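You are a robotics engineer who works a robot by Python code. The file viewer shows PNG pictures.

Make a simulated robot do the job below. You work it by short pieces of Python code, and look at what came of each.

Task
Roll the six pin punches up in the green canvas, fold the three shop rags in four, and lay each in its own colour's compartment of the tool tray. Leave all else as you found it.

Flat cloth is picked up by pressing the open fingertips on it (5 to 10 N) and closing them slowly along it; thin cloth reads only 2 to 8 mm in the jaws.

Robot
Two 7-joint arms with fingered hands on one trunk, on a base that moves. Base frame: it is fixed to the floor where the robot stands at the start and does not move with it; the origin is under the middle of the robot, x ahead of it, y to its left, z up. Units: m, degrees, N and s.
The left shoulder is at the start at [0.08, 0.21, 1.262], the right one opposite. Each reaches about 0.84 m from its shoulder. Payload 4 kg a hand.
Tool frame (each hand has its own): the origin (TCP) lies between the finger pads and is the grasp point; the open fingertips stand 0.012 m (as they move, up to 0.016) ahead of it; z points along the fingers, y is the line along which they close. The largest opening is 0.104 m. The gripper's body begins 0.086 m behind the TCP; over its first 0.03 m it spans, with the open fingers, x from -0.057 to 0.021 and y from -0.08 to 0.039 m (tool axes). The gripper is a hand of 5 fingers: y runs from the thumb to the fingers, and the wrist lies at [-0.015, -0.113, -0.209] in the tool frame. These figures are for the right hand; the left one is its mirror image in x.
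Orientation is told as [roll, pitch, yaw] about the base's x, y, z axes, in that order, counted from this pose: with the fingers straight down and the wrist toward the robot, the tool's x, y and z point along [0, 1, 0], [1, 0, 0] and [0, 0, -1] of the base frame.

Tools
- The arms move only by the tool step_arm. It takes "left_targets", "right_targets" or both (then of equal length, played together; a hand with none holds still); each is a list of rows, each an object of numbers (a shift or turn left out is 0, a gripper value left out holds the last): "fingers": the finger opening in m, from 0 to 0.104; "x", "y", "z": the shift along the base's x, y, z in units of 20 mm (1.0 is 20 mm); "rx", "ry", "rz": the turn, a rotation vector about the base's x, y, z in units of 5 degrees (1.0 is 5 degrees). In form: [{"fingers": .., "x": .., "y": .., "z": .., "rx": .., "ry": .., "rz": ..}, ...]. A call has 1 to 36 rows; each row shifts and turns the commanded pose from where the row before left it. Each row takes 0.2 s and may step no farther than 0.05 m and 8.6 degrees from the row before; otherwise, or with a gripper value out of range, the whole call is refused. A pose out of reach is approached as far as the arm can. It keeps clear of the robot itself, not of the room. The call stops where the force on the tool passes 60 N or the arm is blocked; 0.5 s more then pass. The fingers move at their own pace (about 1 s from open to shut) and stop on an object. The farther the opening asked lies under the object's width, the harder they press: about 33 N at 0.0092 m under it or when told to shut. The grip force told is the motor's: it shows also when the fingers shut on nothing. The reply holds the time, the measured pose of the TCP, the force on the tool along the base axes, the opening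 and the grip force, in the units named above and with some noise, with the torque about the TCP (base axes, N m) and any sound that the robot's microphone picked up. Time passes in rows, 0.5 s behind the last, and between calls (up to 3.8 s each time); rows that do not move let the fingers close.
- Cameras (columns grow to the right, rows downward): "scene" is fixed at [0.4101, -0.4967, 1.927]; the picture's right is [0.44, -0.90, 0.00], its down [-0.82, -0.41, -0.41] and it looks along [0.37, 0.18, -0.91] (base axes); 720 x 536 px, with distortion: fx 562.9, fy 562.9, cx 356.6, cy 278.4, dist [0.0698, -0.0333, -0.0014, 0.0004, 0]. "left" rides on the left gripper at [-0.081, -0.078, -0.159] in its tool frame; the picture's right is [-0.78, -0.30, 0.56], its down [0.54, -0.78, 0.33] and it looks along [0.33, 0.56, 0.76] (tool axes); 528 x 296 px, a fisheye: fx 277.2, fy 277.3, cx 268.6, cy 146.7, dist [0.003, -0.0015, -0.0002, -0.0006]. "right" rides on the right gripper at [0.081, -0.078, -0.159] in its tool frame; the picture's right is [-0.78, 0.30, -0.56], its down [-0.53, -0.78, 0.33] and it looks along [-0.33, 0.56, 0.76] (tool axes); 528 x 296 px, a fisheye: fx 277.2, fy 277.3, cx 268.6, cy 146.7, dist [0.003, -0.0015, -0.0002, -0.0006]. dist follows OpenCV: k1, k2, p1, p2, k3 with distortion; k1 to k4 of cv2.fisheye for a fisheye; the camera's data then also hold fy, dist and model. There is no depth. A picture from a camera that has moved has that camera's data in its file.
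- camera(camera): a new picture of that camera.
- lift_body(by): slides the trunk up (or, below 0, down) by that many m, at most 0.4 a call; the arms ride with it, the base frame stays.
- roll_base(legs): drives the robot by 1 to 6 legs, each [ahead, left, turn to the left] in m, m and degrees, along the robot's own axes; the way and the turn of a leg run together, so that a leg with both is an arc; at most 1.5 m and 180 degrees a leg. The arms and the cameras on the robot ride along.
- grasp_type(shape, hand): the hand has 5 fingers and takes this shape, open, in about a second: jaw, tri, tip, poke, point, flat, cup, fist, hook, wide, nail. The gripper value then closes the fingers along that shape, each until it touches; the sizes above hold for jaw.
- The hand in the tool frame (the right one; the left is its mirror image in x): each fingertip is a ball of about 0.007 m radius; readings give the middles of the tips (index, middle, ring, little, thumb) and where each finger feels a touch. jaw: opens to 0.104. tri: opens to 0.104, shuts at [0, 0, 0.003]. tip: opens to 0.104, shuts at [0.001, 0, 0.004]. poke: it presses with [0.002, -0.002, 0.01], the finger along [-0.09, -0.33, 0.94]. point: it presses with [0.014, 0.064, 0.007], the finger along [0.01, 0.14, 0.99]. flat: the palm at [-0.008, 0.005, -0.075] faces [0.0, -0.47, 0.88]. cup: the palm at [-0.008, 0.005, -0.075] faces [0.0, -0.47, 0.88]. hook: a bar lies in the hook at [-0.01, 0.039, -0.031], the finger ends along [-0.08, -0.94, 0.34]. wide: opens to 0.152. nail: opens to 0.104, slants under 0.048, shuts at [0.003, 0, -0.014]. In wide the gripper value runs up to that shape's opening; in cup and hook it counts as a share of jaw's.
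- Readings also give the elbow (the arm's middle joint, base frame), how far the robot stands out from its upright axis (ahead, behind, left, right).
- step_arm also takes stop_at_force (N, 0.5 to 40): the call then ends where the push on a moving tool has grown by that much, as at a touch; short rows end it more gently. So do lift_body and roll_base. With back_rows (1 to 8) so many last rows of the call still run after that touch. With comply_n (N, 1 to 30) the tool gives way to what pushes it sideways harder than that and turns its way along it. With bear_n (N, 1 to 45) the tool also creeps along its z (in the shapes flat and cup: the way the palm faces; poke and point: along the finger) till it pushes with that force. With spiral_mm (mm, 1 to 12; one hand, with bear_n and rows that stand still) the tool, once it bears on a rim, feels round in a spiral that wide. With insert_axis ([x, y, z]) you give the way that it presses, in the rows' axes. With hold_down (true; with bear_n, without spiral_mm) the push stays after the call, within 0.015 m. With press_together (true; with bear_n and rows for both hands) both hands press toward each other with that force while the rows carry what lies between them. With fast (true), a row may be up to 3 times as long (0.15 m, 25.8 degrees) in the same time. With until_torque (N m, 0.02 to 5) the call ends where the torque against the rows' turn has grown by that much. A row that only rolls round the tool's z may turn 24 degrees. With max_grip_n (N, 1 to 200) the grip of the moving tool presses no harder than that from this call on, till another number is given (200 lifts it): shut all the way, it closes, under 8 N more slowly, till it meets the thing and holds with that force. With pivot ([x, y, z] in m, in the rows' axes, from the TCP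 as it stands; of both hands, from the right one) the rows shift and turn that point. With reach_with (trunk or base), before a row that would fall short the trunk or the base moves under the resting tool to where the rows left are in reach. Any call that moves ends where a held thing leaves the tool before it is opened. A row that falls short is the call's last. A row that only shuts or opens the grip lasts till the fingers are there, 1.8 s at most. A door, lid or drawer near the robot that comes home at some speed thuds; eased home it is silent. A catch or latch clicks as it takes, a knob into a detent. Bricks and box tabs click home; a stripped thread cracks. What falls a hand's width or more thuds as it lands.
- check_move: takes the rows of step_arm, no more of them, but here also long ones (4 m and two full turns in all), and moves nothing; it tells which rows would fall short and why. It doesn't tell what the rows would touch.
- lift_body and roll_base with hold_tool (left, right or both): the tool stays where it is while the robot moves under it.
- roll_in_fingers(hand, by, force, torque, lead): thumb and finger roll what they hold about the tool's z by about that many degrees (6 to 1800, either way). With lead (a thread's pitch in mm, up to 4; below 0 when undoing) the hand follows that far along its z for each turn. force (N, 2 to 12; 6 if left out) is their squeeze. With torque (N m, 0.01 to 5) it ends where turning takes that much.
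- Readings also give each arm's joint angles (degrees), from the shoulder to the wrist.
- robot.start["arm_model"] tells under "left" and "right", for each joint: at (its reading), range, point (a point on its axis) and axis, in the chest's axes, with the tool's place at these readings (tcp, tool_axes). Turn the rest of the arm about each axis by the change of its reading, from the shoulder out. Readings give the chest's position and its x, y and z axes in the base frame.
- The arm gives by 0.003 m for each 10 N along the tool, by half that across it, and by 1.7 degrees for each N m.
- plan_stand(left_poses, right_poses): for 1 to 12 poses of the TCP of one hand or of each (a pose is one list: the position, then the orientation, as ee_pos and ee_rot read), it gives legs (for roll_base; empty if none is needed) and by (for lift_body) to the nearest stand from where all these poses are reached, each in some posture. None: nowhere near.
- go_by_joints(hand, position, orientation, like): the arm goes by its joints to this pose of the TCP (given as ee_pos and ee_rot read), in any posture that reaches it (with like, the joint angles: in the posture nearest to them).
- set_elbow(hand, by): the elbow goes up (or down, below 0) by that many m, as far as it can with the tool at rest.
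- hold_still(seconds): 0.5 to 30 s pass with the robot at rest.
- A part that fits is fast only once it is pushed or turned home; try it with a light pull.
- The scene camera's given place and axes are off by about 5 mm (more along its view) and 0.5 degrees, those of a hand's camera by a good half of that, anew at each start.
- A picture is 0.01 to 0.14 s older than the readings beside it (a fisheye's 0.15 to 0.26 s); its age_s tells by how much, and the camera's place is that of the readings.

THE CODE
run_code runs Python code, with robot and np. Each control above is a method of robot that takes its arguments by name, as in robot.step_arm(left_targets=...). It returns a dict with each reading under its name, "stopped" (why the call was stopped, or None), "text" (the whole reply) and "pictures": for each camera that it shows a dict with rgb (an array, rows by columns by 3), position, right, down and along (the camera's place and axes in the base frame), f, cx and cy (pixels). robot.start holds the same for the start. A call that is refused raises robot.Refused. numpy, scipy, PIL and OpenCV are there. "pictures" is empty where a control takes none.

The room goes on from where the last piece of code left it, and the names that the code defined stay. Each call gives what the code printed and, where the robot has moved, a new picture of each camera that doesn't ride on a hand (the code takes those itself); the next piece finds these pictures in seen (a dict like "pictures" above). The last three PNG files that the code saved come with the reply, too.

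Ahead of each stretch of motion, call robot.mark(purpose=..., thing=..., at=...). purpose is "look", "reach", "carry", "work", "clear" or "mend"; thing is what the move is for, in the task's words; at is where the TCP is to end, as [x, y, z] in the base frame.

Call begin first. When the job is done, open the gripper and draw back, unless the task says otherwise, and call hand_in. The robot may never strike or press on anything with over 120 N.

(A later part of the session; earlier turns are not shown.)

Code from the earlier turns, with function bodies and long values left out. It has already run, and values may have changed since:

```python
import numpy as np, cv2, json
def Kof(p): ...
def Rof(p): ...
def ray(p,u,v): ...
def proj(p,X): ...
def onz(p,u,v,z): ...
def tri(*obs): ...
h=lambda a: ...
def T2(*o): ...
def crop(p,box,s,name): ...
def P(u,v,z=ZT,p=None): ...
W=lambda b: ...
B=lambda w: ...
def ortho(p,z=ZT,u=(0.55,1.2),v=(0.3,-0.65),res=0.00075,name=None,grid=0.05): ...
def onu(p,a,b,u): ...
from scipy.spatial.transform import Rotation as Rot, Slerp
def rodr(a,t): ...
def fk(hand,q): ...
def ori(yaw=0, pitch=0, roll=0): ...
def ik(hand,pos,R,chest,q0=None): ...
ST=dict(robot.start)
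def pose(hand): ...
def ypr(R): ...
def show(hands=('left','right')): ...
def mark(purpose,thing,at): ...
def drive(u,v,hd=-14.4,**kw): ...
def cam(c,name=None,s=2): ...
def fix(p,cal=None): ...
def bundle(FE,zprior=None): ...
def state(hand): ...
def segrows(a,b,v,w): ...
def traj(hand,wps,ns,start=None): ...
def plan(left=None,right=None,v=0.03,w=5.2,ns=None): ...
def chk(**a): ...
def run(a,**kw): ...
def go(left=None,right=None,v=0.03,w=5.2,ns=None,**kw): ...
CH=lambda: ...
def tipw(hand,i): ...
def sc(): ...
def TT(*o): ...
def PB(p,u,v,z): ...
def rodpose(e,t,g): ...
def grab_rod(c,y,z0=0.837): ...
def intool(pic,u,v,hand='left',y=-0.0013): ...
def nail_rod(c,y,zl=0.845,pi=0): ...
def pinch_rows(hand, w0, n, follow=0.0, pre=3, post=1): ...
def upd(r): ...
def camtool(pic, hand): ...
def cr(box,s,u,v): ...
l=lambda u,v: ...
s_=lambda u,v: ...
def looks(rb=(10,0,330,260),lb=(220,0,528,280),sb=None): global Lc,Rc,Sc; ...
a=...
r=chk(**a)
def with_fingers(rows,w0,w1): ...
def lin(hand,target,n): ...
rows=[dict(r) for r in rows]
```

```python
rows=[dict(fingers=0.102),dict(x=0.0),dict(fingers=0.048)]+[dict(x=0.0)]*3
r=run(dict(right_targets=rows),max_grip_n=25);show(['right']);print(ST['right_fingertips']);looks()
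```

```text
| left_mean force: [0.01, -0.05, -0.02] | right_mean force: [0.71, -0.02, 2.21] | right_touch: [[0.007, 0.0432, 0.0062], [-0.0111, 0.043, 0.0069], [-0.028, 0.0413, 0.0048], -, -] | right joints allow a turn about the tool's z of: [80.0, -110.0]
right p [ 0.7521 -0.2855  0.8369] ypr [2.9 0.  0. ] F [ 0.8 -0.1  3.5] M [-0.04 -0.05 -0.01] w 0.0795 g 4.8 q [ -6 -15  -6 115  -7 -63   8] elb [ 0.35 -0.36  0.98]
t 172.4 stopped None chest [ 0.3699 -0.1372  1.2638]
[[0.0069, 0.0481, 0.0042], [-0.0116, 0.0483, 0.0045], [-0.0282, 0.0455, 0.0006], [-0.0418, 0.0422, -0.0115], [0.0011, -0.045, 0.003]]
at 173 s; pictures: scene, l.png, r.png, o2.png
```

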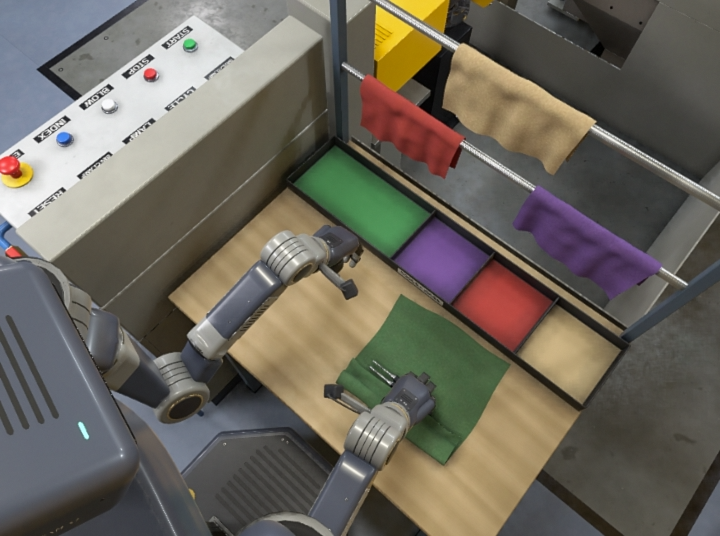

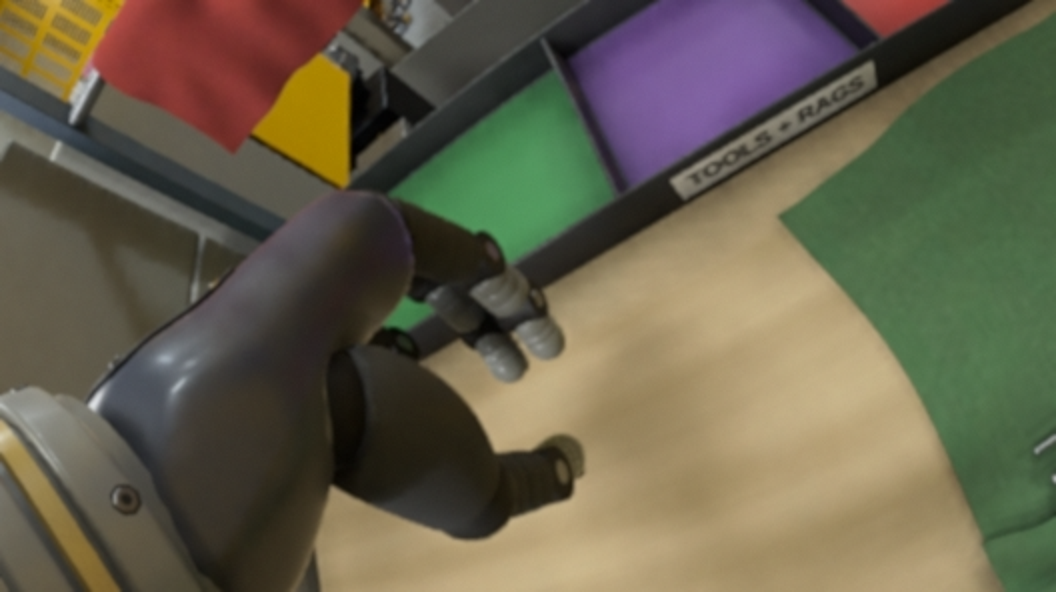

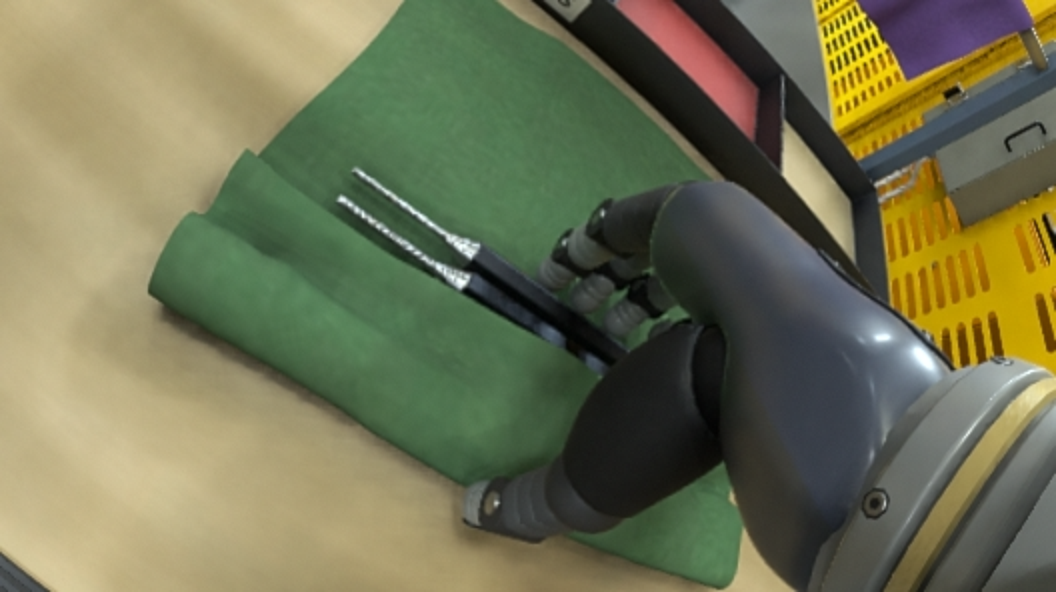

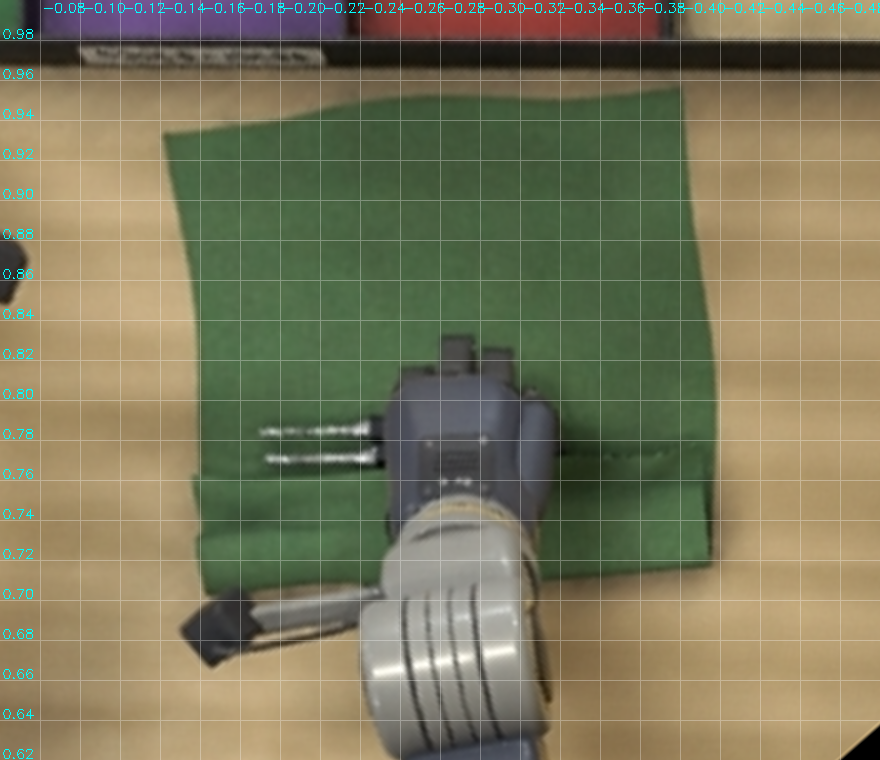

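```python
def about(hand,pt_tool,dpitch,shift=(0,0,0)):
    s=state(hand);R=ori(*s[3:]);P0=s[:3]+R@np.array(pt_tool);e=s[3:].copy();e[1]+=dpitch
    return np.r_[P0+np.array(shift)-ori(*e)@np.array(pt_tool),e]
t=about('right',(0,0.048,0.004),6.5,(0,0,-0.001));print(t)
rows=lin('right',t,4);rows[0]['fingers']=0.058
r=run(dict(right_targets=rows));show(['right']);print(ST['right_fingertips']);looks()
```

```text
[ 0.7529 -0.2855  0.8413  2.9     6.5     0.    ]
  | right_touch: [[0.0061, 0.0428, 0.0068], [-0.011, 0.041, 0.0069], [-0.0274, 0.0391, 0.005], -, -] | right joints allow a turn about the tool's z of: [70.0, -100.0]
right p [ 0.7536 -0.2856  0.8425] ypr [3.1 6.3 0.3] F [ 3.3 -0.4  3.2] M [ 0.   -0.12  0.02] w 0.077 g 5.0 q [ -5  -9  -5 113  -4 -74   7] elb [ 0.38 -0.36  0.97]
t 176.4 stopped None chest [ 0.3704 -0.1373  1.2638]
[[0.0058, 0.0455, 0.0048], [-0.0112, 0.0456, 0.0044], [-0.029, 0.0415, 0.0004], [-0.0418, 0.0429, -0.0132], [-0.0003, -0.0382, 0.0039]]
at 177 s; pictures: scene, l.png, r.png, o2.png
```

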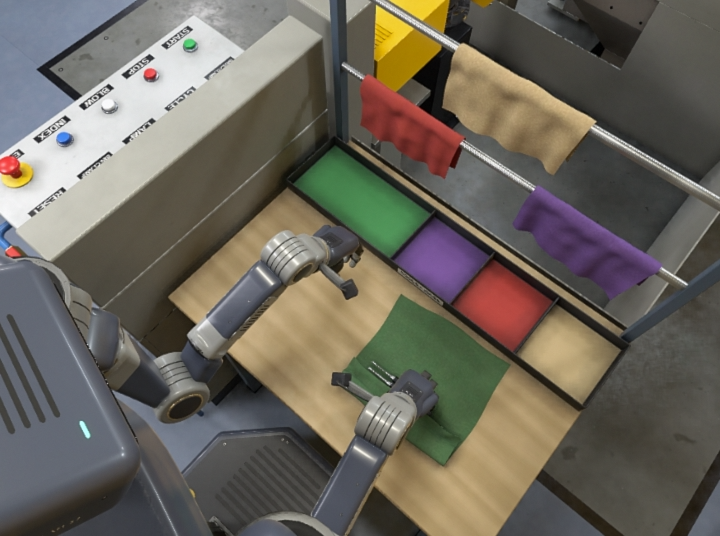

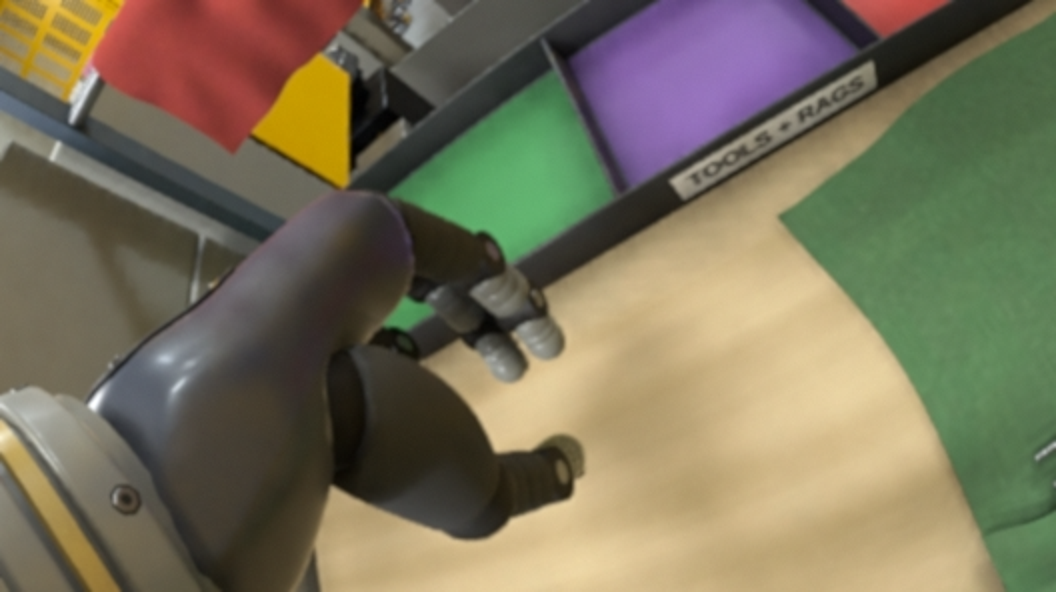

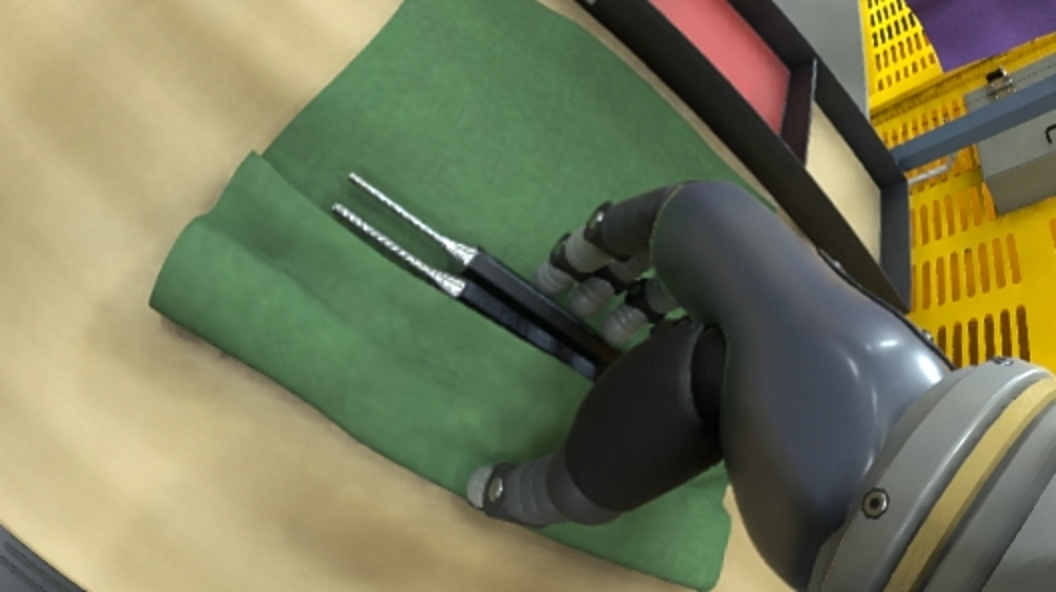

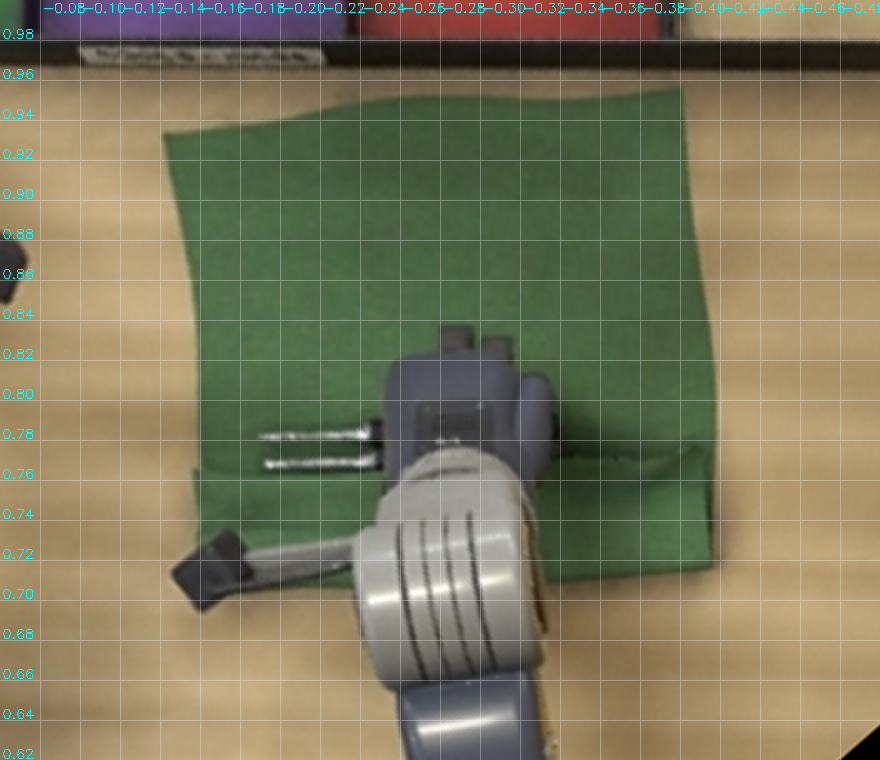

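```python
mark('reach','green canvas',[0.927,-0.372,0.836])
s=state('right')
a=plan(left=[(0.88,-0.06,0.905,2,0,0,0.022),(0.90,-0.11,0.89,0,-1,0),(0.918,-0.167,0.87,-4,-1,0),(0.919,-0.168,0.841,-4,-1,0)],
  right=[(s[0]+0.002,s[1],0.846,3,6,0,0.1),(0.79,-0.31,0.885,5,3,0),(0.922,-0.371,0.872,11,-1,0,0.022),(0.926,-0.372,0.842,11,-1,0)],ns=[2,4,7,4]);r=chk(**a)
if r['text'].startswith('every'):
    run(a);show();print(ST['right_fingertips']);looks()
```

```text
17 rows: every row is in reach
left fingertips at the last pose, as now bent (base frame): [[0.865, -0.407, 0.837], [0.871, -0.39, 0.837], [0.848, -0.366, 0.897], [0.851, -0.355, 0.903], [0.828, -0.386, 0.837]]
right fingertips at the last pose, as now bent (base frame): [[0.846, -0.586, 0.836], [0.846, -0.603, 0.836], [0.841, -0.62, 0.84], [0.84, -0.634, 0.852], [0.765, -0.587, 0.836]]
  | right_touch: [-, [-0.013, 0.0432, -0.0139], [-0.031, 0.04, -0.0144], -, -] | left joints allow a turn about the tool's z of: [120.0, -80.0] | right joints allow a turn about the tool's z of: [150.0, -110.0]
left p [ 0.9186 -0.1679  0.8396] ypr [-4.  -1.   0.3] F [ 0.6 -0.9  0. ] M [ 0.04 -0.03  0.07] w 0.0206 g 0.1 q [-48  29  26  70 -26 -61  22] elb [ 0.53 -0.03  0.99]
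right p [ 0.9241 -0.371   0.8398] ypr [11.  -0.7 -0.4] F [-2.8  1.4  3.1] M [-0.02 -0.24  0.02] w 0.02 g 0.0 q [  6  19   4  82  12 -66 -23] elb [ 0.52 -0.35  0.97]
t 181.1 stopped None chest [ 0.3699 -0.1376  1.2639]
[[0.006, 0.0179, 0.0035], [-0.0117, 0.016, 0.0041], [-0.0278, 0.0177, 0.0001], [-0.0428, 0.0206, -0.0132], [-0.0004, -0.0184, 0.0028]]
at 181 s; pictures: scene, l.png, r.png, o2.png
```

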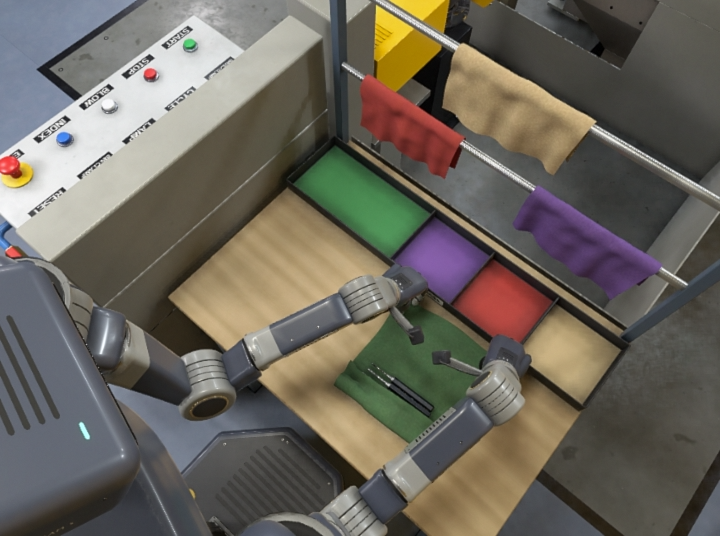

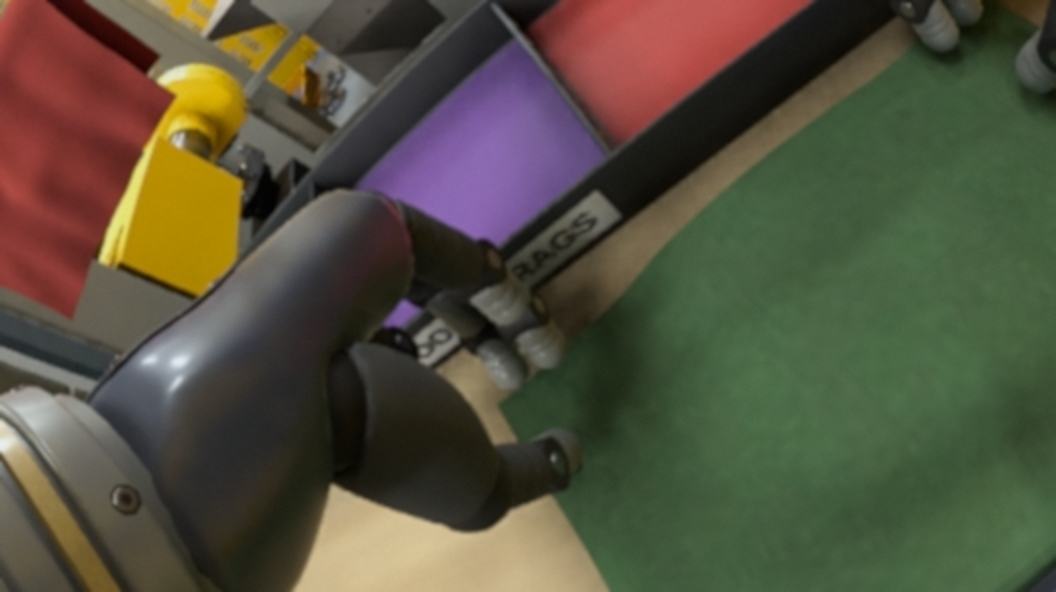

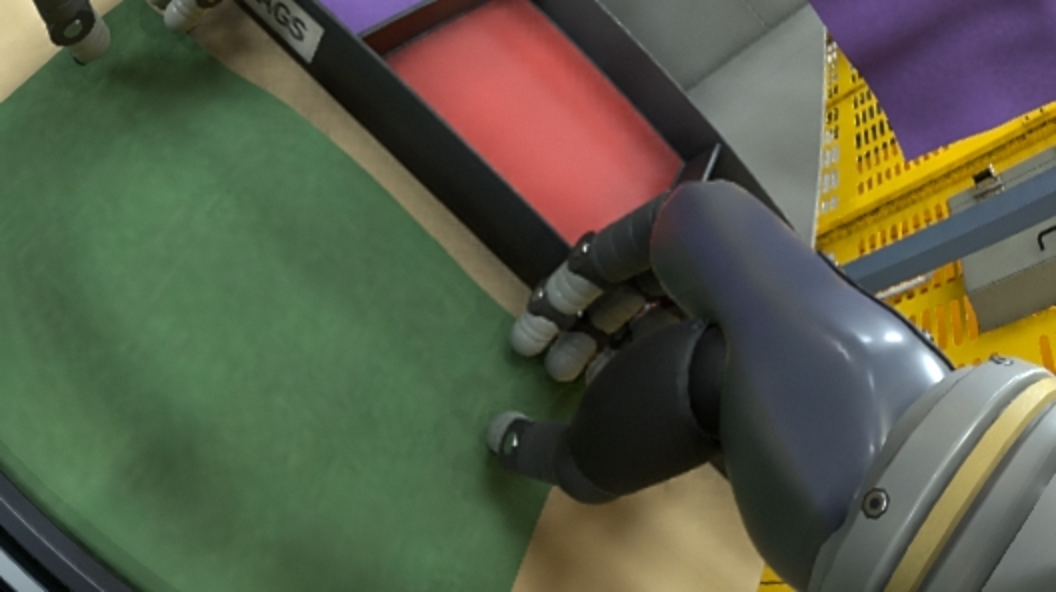

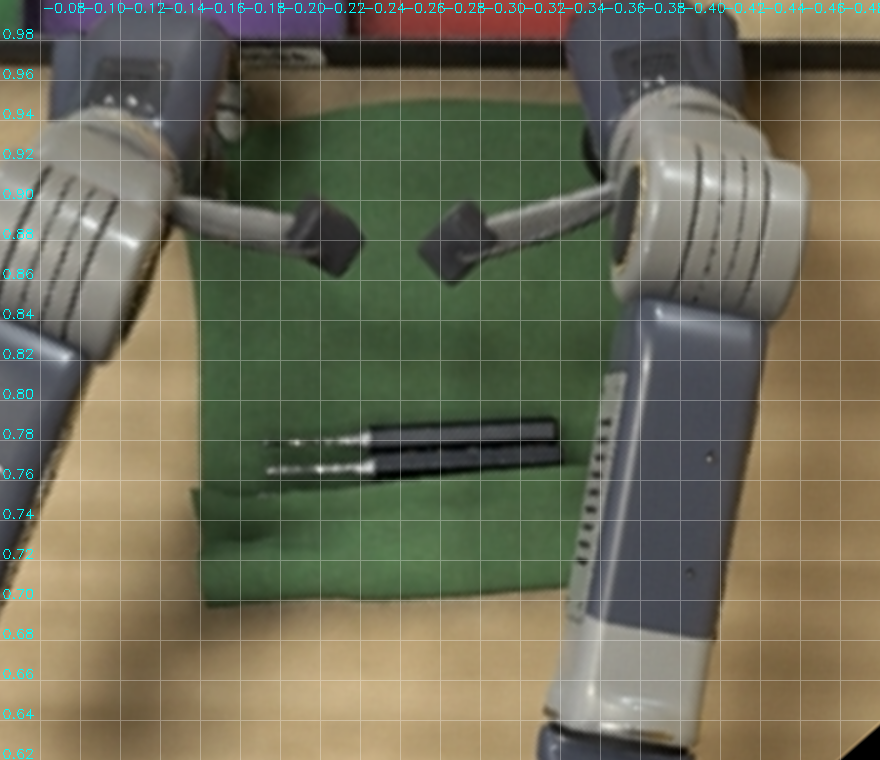

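```python
go(left=[(0.914,-0.168,0.8365,-4,-1,0)],right=[(0.915,-0.372,0.8365,11,-1,0)],ns=[2]);show()
mark('work','green canvas',[0.906,-0.372,0.834])
r=run(dict(left_targets=pinch_rows('left',0.022,5,-0.8),right_targets=pinch_rows('right',0.022,5,-0.8)),bear_n=5,max_grip_n=25)
show();print(ST['left_fingertips'],ST['right_fingertips'])
def invol(s0,l,th,r=0.013):
    t=np.radians(th);return s0+r*np.sin(t)+(l-r*t)*np.cos(t), 0.8335+r-r*np.cos(t)+(l-r*t)*np.sin(t)
def tailwp(th,pi=0,dl=0.0):
    ul,zl=invol(0.738,0.158+dl,th);ur,zr=invol(0.748,0.151+dl,th)
    return (ul+0.006,-0.168+(ul-0.9)*0.06,zl,-4,pi,0),(ur+0.006,-0.372+(ur-0.9)*0.06,zr,11,pi,0)
w=tailwp(14);go(left=[w[0]],right=[w[1]],ns=[4]);show();looks()
```

```text
| left joints allow a turn about the tool's z of: [120.0, -80.0] | right joints allow a turn about the tool's z of: [160.0, -120.0]
left p [ 0.9148 -0.1678  0.8378] ypr [-4.  -1.   0.3] F [0.6 0.1 0. ] M [-0.02  0.03  0.  ] w 0.0206 g 0.0 q [-48  28  26  71 -26 -61  23] elb [ 0.53 -0.03  0.99]
right p [ 0.9145 -0.3723  0.8347] ypr [11.1 -0.8  0.2] F [0.  0.2 0.5] M [-0.02  0.01  0.  ] w 0.0212 g 0.0 q [  6  17   4  83  14 -65 -24] elb [ 0.51 -0.35  0.97]
t 182.0 stopped None chest [ 0.3693 -0.1377  1.2634]
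  | left joints allow a turn about the tool's z of: [120.0, -90.0] | right joints allow a turn about the tool's z of: [170.0, -120.0]
left p [ 0.9061 -0.1676  0.834 ] ypr [-4.1 -1.4  0.1] F [ 1.7 -1.   7.1] M [ 0.06 -0.03  0.01] w 0.0 g 8.5 q [-49  27  26  72 -26 -61  24] elb [ 0.52 -0.02  0.99]
right p [ 0.9066 -0.3731  0.8339] ypr [10.8 -1.1  0.3] F [1.2 2.2 7.6] M [0.01 0.01 0.01] w 0.0 g 10.1 q [  7  15   5  85  14 -65 -24] elb [ 0.51 -0.35  0.97]
t 184.3 stopped None chest [ 0.3695 -0.1364  1.2632]
[[-0.0085, 0.0045, 0.0049], [0.008, 0.0029, 0.005], [0.0246, -0.0071, -0.0546], [0.0356, -0.008, -0.0618], [0.0001, -0.005, 0.0044]] [[0.0056, 0.0047, 0.0048], [-0.0107, 0.0029, 0.004], [-0.0286, -0.0001, -0.0005], [-0.0429, 0.0026, -0.0124], [0.0002, -0.0034, 0.0041]]
  | left joints allow a turn about the tool's z of: [130.0, -100.0] | right joints allow a turn about the tool's z of: [180.0, -160.0]
left p [ 0.8965 -0.1691  0.8668] ypr [-3.9  0.2  0.1] F [ 0.3  0.5 -0.7] M [-0.01 -0.    0.01] w 0.0 g 25.3 q [-50  28  25  78 -25 -69  22] elb [ 0.52 -0.02  0.99]
right p [ 0.8995 -0.3737  0.8645] ypr [11.   0.2 -0.1] F [-0.1  0.6  0.1] M [-0.01 -0.   -0.02] w 0.0 g 25.0 q [  6  17   4  90  12 -73 -22] elb [ 0.52 -0.35  0.97]
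t 185.8 stopped None chest [ 0.3712 -0.1372  1.2623]
at 186 s; pictures: scene, l.png, r.png, o2.png
```

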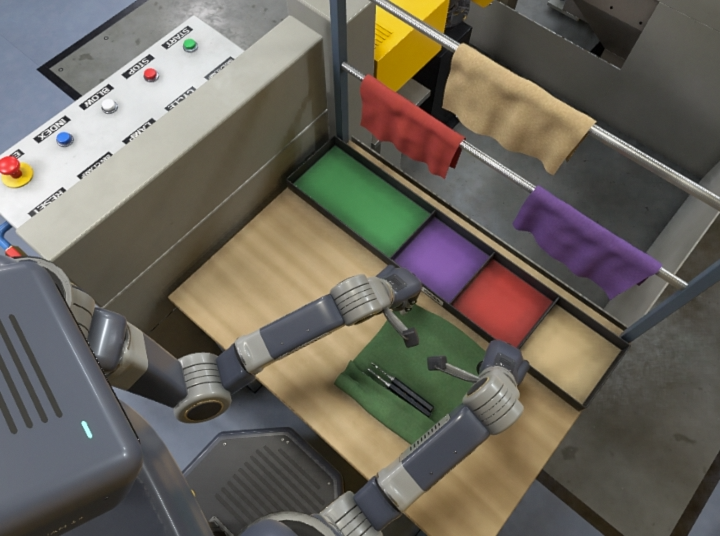

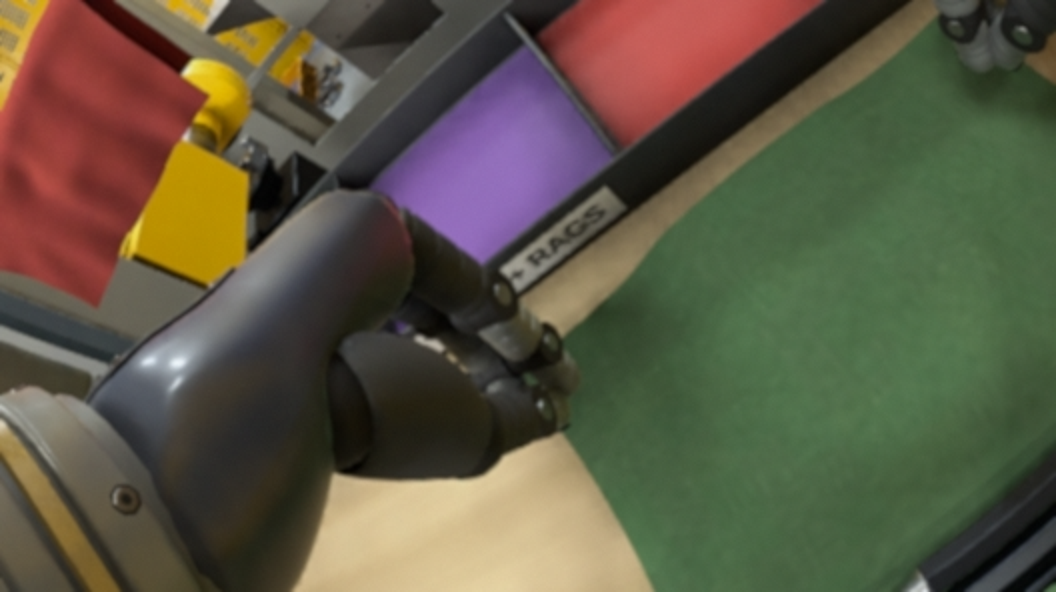

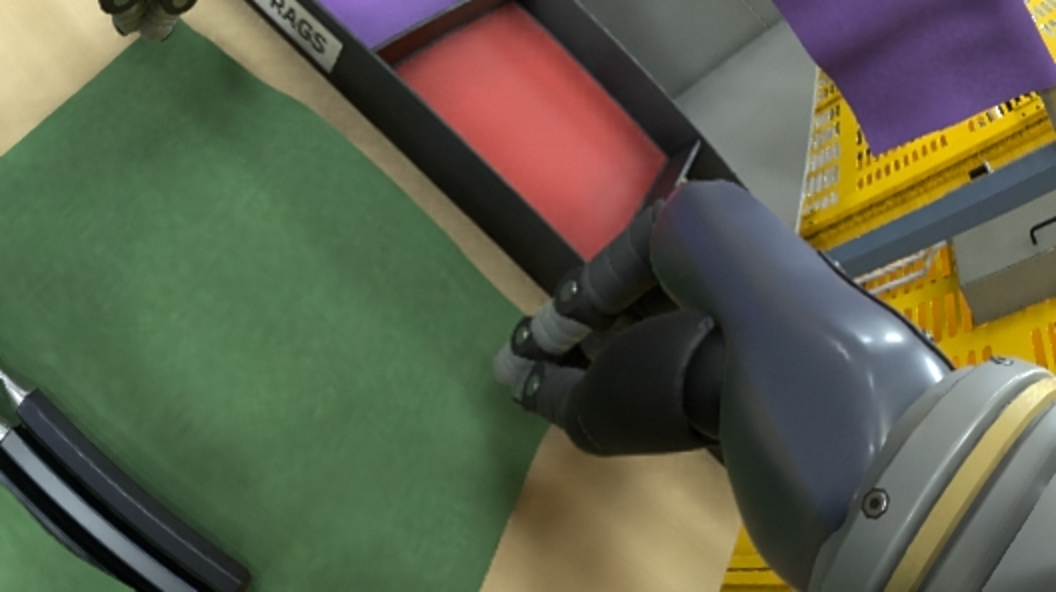

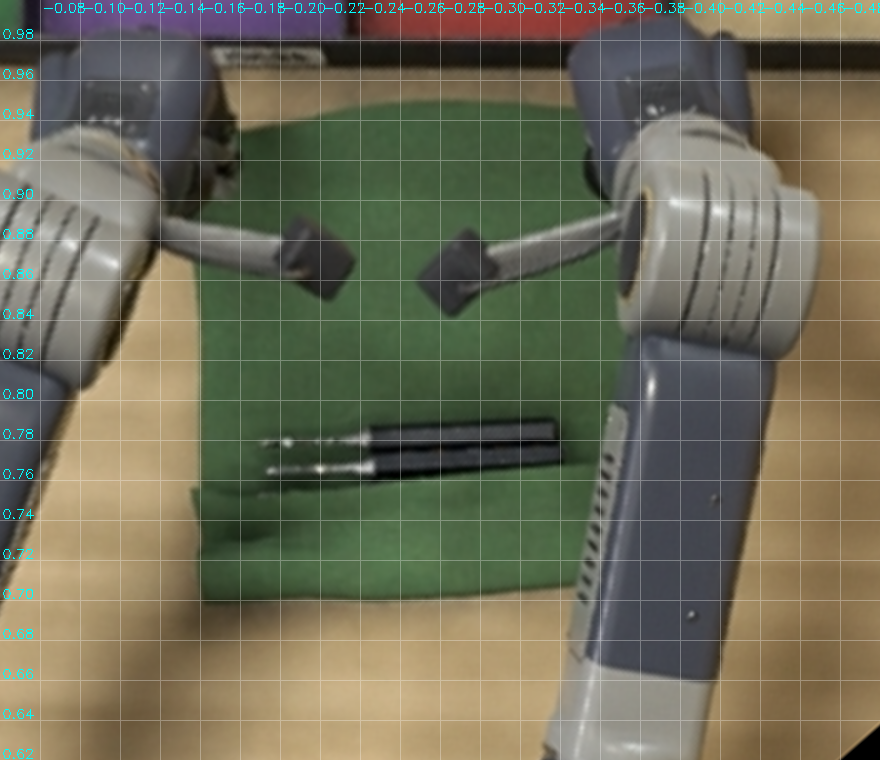

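```python
Sx=Sc
def edge_pts(pic,z=0.825,u=(0.6,1.0),v=(-0.05,-0.5),res=0.001,col='green'):
    im=ortho(fix(pic),z=z,u=u,v=v,res=res,grid=None).astype(int)
    return im
print([PB(Lc,*p,0.825) for p in [(572,333),(610,298),(665,232),(565,432),(600,495)]],[PB(Rc,*p,0.825) for p in [(520,310),(420,222),(550,430),(520,520)]])
mark('mend','green canvas',[0.913,-0.372,0.834])
go(left=[(0.906,-0.168,0.855,-4,-1,0,0.048),(0.909,-0.168,0.837,-4,-1,0)],right=[(0.908,-0.372,0.855,9,-1,0,0.048),(0.911,-0.372,0.837,9,-1,0)],ns=[3,4]);show()
run(dict(left_targets=[dict(x=0.0)]*4,right_targets=[dict(x=0.0)]*4),bear_n=8);show();print(ST['left_fingertips'],ST['right_fingertips']);looks()
```

```text
[array([ 0.9366, -0.1703,  0.825 ]), array([ 0.9396, -0.1928,  0.825 ]), array([ 0.9498, -0.2284,  0.825 ]), array([ 0.899 , -0.1485,  0.825 ]), array([ 0.8677, -0.1516,  0.825 ])] [array([ 0.9503, -0.3661,  0.825 ]), array([ 0.9475, -0.305 ,  0.825 ]), array([ 0.913 , -0.4092,  0.825 ]), array([ 0.8704, -0.4177,  0.825 ])]
  | left joints allow a turn about the tool's z of: [120.0, -90.0] | right joints allow a turn about the tool's z of: [160.0, -120.0]
left p [ 0.9096 -0.1665  0.8354] ypr [-3.8 -0.6  0.1] F [0.2 0.4 0.3] M [ 0.01 -0.02 -0.01] w 0.0478 g 0.1 q [-48  27  25  72 -25 -62  23] elb [ 0.52 -0.03  0.99]
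right p [ 0.9122 -0.3718  0.8386] ypr [ 9.2 -0.7 -0.3] F [-0.2 -0.4  0.3] M [ 0.02  0.   -0.02] w 0.0462 g 0.0 q [  6  16   4  85  12 -65 -21] elb [ 0.51 -0.35  0.97]
t 188.2 stopped None chest [ 0.3712 -0.1372  1.2623]
  | left_mean force: [0.04, -0.11, 5.25] | right_mean force: [-1.14, 0.38, 4.75] | right_touch: [-, [-0.0117, 0.0566, -0.0217], -, -, -] | left joints allow a turn about the tool's z of: [120.0, -90.0] | right joints allow a turn about the tool's z of: [160.0, -120.0]
left p [ 0.9083 -0.1673  0.832 ] ypr [-4.  -0.5 -0.3] F [ 0.1 -0.6  8.9] M [0.05 0.29 0.01] w 0.0479 g 0.1 q [-48  27  25  71 -25 -61  24] elb [ 0.53 -0.02  0.99]
right p [ 0.9118 -0.3733  0.8333] ypr [ 9.  -1.  -0.4] F [-2.1 -0.   8.5] M [-0.05  0.18 -0.08] w 0.047 g 0.1 q [  6  16   4  84  12 -64 -21] elb [ 0.51 -0.35  0.97]
t 189.5 stopped None chest [ 0.3683 -0.1379  1.2635]
[[-0.0091, 0.0311, 0.0041], [0.0085, 0.0312, 0.0035], [0.0254, -0.0061, -0.0542], [0.0361, -0.0083, -0.0624], [-0.0001, -0.0327, 0.0023]] [[0.0064, 0.0318, 0.0038], [-0.0108, 0.0308, 0.0043], [-0.0276, 0.0315, 0.0006], [-0.0426, 0.0326, -0.0124], [0.0004, -0.032, 0.0029]]
at 190 s; pictures: scene, l.png, r.png, o2.png
```

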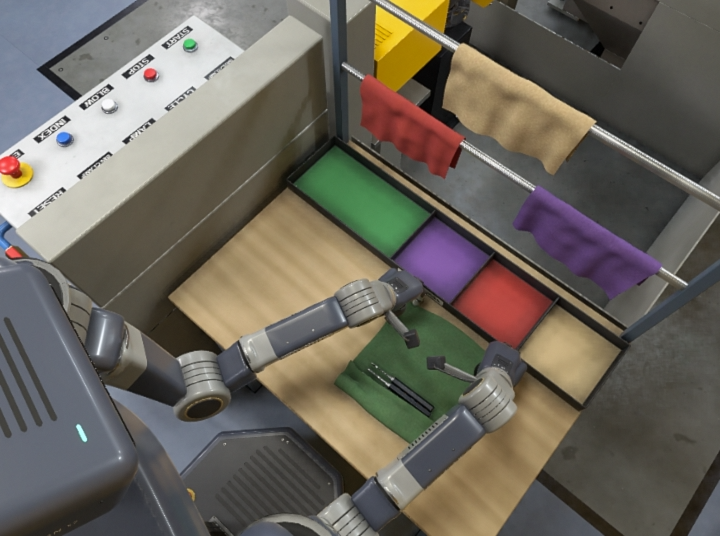

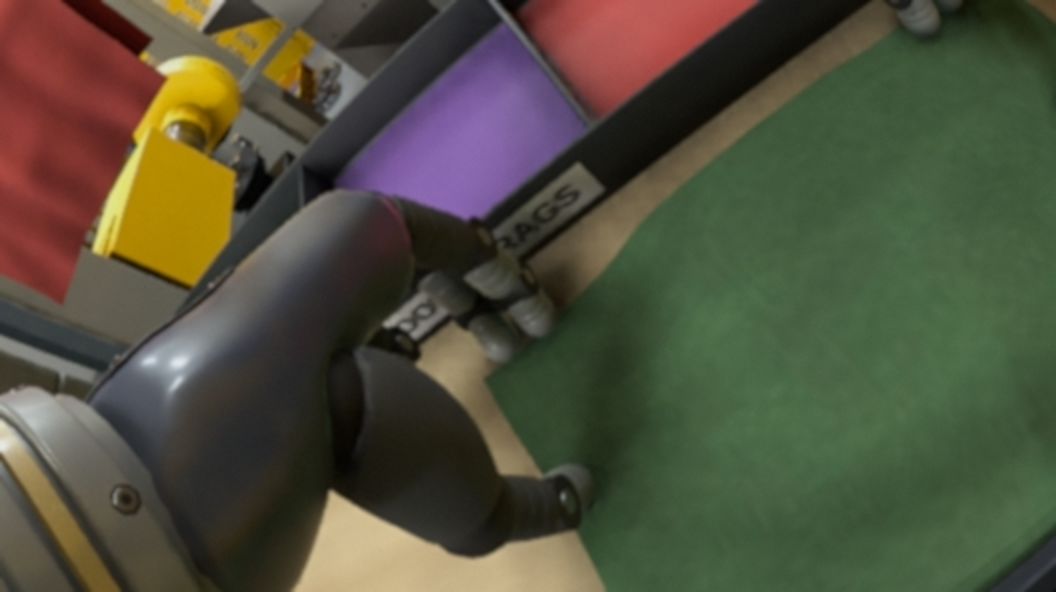

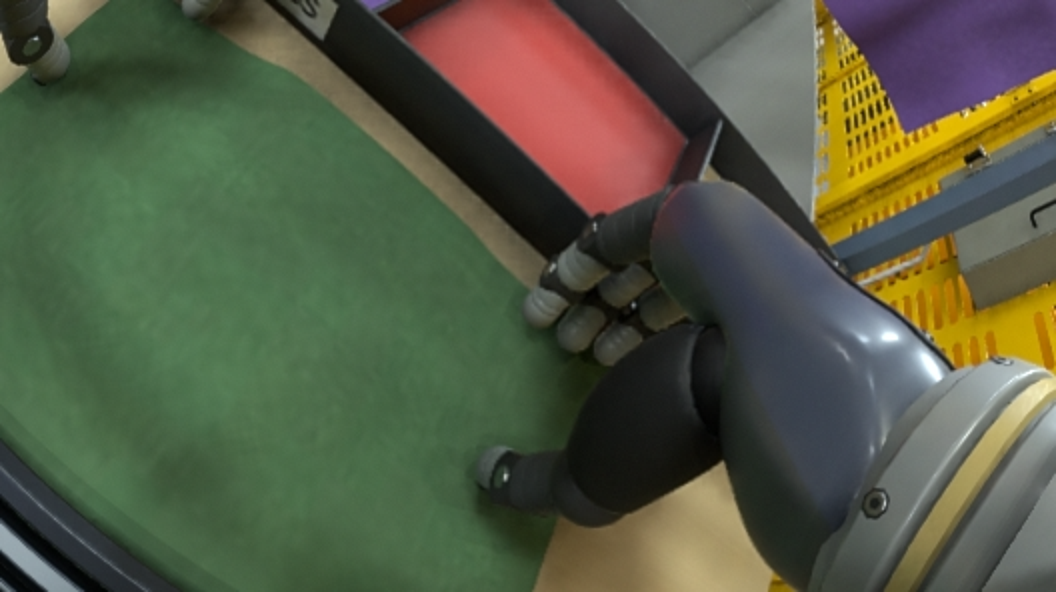

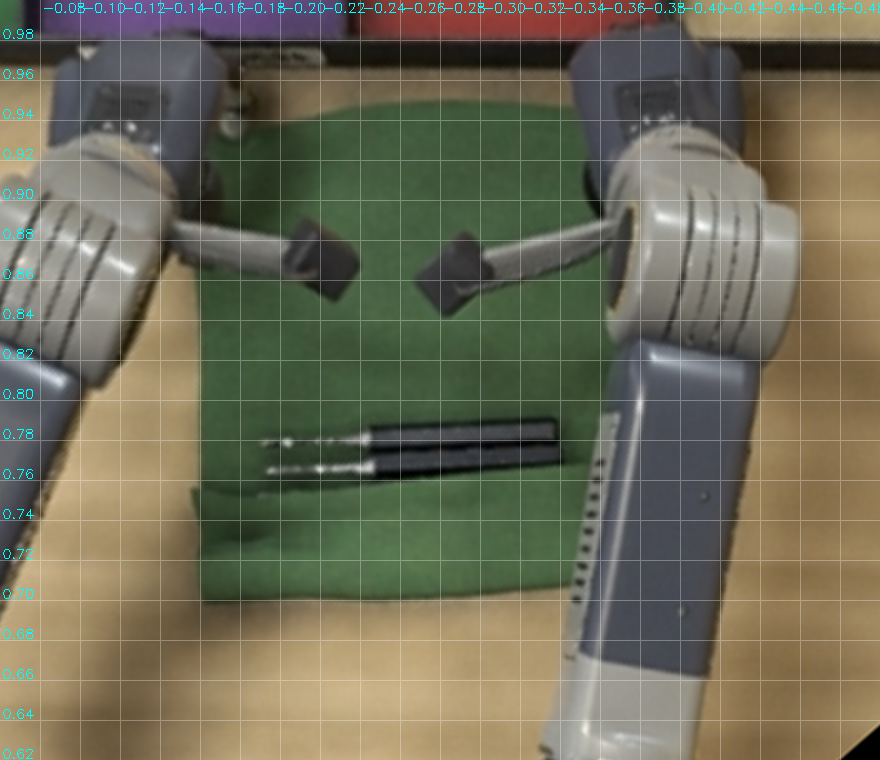

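```python
sl,sr=state('left'),state('right')
run(dict(left_targets=lin('left',(sl[0]-0.001,sl[1],sl[2],-4,2.3,0),2)+[dict(x=0.0)]*2,right_targets=lin('right',(sr[0]-0.003,sr[1],sr[2],9,2.0,0),2)+[dict(x=0.0)]*2),bear_n=8);show()
def cop(hd):
    F=B(ST[hd+'_wrist_force']);M=B(ST[hd+'_moment']);p,R=pose(hd);c=np.array([-M[1],M[0],0])/max(F[2],1);return (R.T@c)[:2]
print(cop('left'),cop('right'))
if cop('left')[1]>-0.018 and cop('right')[1]>-0.018:
    mark('work','green canvas',[0.89,-0.372,0.834])
    r=run(dict(left_targets=pinch_rows('left',0.048,10,-0.8,pre=0,post=2),right_targets=pinch_rows('right',0.048,10,-0.8,pre=0,post=2)),bear_n=8,max_grip_n=25)
    show();print(ST['left_fingertips'],ST['right_fingertips']);looks()
```

```text
| left_mean force: [0.74, 0.02, 7.38] | left_touch: [[-0.0122, 0.0325, 0.0116], [0.0124, 0.0303, 0.0119], -, -, -] | right_mean force: [-1.28, 0.21, 8.34] | right_touch: [-, [-0.0114, 0.0581, -0.0239], -, -, -] | left joints allow a turn about the tool's z of: [110.0, -80.0] | right joints allow a turn about the tool's z of: [150.0, -110.0]
left p [ 0.9083 -0.1678  0.8319] ypr [-4.   1.1 -0.1] F [-0.2  0.   7.6] M [-0.07 -0.18 -0.06] w 0.0487 g 0.1 q [-48  29  25  70 -25 -63  23] elb [ 0.53 -0.03  0.99]
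right p [ 0.9092 -0.3723  0.8329] ypr [8.9 1.1 0.3] F [-2.1  0.2  7.9] M [ 0.05 -0.4   0.01] w 0.0481 g 0.1 q [  6  17   4  83  11 -67 -20] elb [ 0.52 -0.35  0.97]
t 190.8 stopped None chest [ 0.3684 -0.1376  1.2635]
[-0.0071  0.0245] [-0.0014  0.051 ]
  | left_mean force: [1.24, 0.04, 8.29] | left_touch: [-, -, -, -, [-0.0007, -0.0049, 0.0089]] | right_mean force: [1.33, 0.05, 9.0] | left joints allow a turn about the tool's z of: [120.0, -90.0] | right joints allow a turn about the tool's z of: [170.0, -130.0]
left p [ 0.8899 -0.166   0.8329] ypr [-3.9  1.5 -0.1] F [ 0.1 -1.5  9.5] M [ 0.06  0.01 -0.04] w 0.0 g 0.1 q [-50  26  25  74 -24 -65  24] elb [ 0.52 -0.02  0.98]
right p [ 0.8911 -0.3732  0.8331] ypr [9.  1.6 0.3] F [1.3 0.6 9.3] M [-0.05 -0.03  0.04] w 0.0001 g 0.1 q [  6  14   4  87  11 -68 -21] elb [ 0.5  -0.35  0.97]
t 193.7 stopped None chest [ 0.3686 -0.1375  1.2635]
[[-0.0092, 0.0067, 0.004], [0.0077, 0.0045, 0.004], [0.0251, -0.0072, -0.0559], [0.0359, -0.0081, -0.0621], [0.0013, -0.0025, 0.0034]] [[0.0061, 0.0078, 0.0041], [-0.0112, 0.0051, 0.0036], [-0.028, -0.0012, 0.0005], [-0.0433, 0.001, -0.0118], [-0.0004, -0.0052, 0.003]]
at 194 s; pictures: scene, l.png, r.png, o2.png
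```

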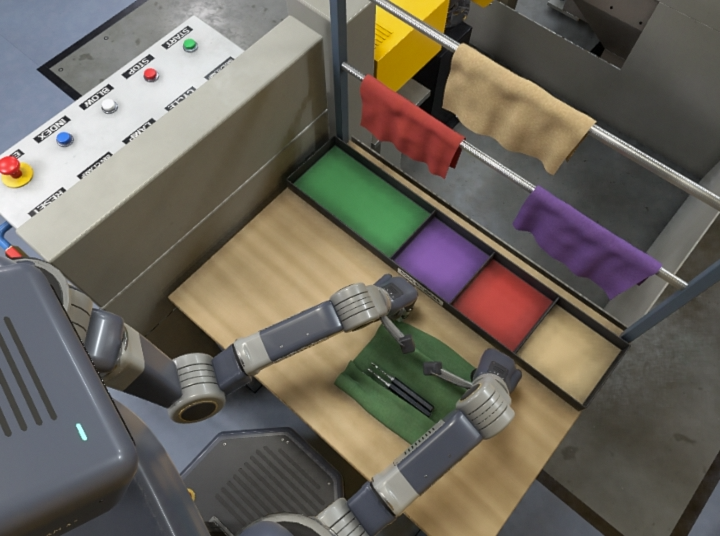

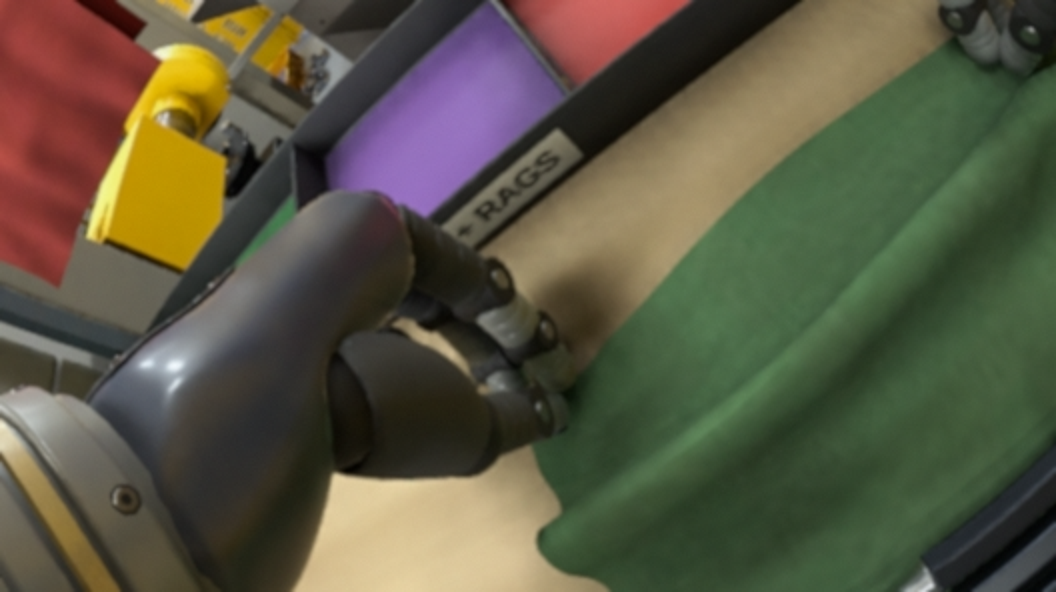

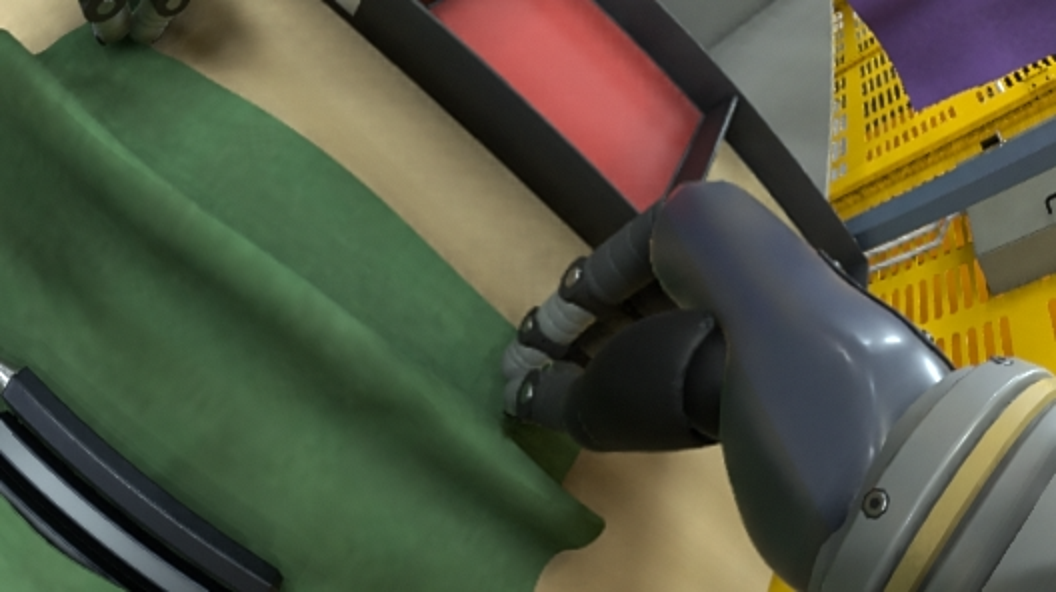

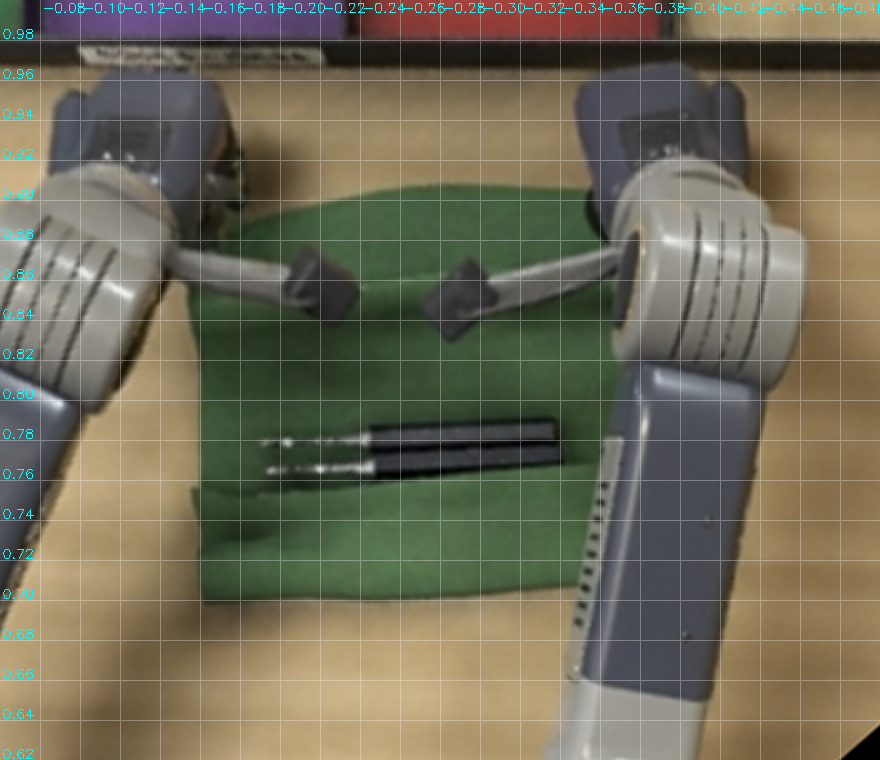

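```python
sl,sr=state('left'),state('right')
go(left=[(sl[0]-0.003,sl[1],0.847,-4,0,0)],right=[(sr[0]-0.003,sr[1],0.847,9,0,0)],ns=[3]);show();looks()
```

```text
| left joints allow a turn about the tool's z of: [130.0, -100.0] | right joints allow a turn about the tool's z of: [180.0, -160.0]
left p [ 0.8854 -0.1668  0.84  ] ypr [-4.   0.4  0.4] F [-0.4 -0.2 -0.4] M [ 0.   -0.04  0.  ] w 0.0 g 25.0 q [-51  24  24  77 -25 -66  25] elb [ 0.51 -0.01  0.98]
right p [ 0.8856 -0.3755  0.8404] ypr [9.  0.6 0.3] F [ 0.3 -0.5 -0.7] M [-0.02  0.    0.03] w 0.0001 g 24.9 q [  6  13   5  90  12 -69 -22] elb [ 0.5  -0.35  0.96]
t 197.4 stopped None chest [ 0.3701 -0.1379  1.263 ]
at 198 s; pictures: scene, l.png, r.png, o2.png
```

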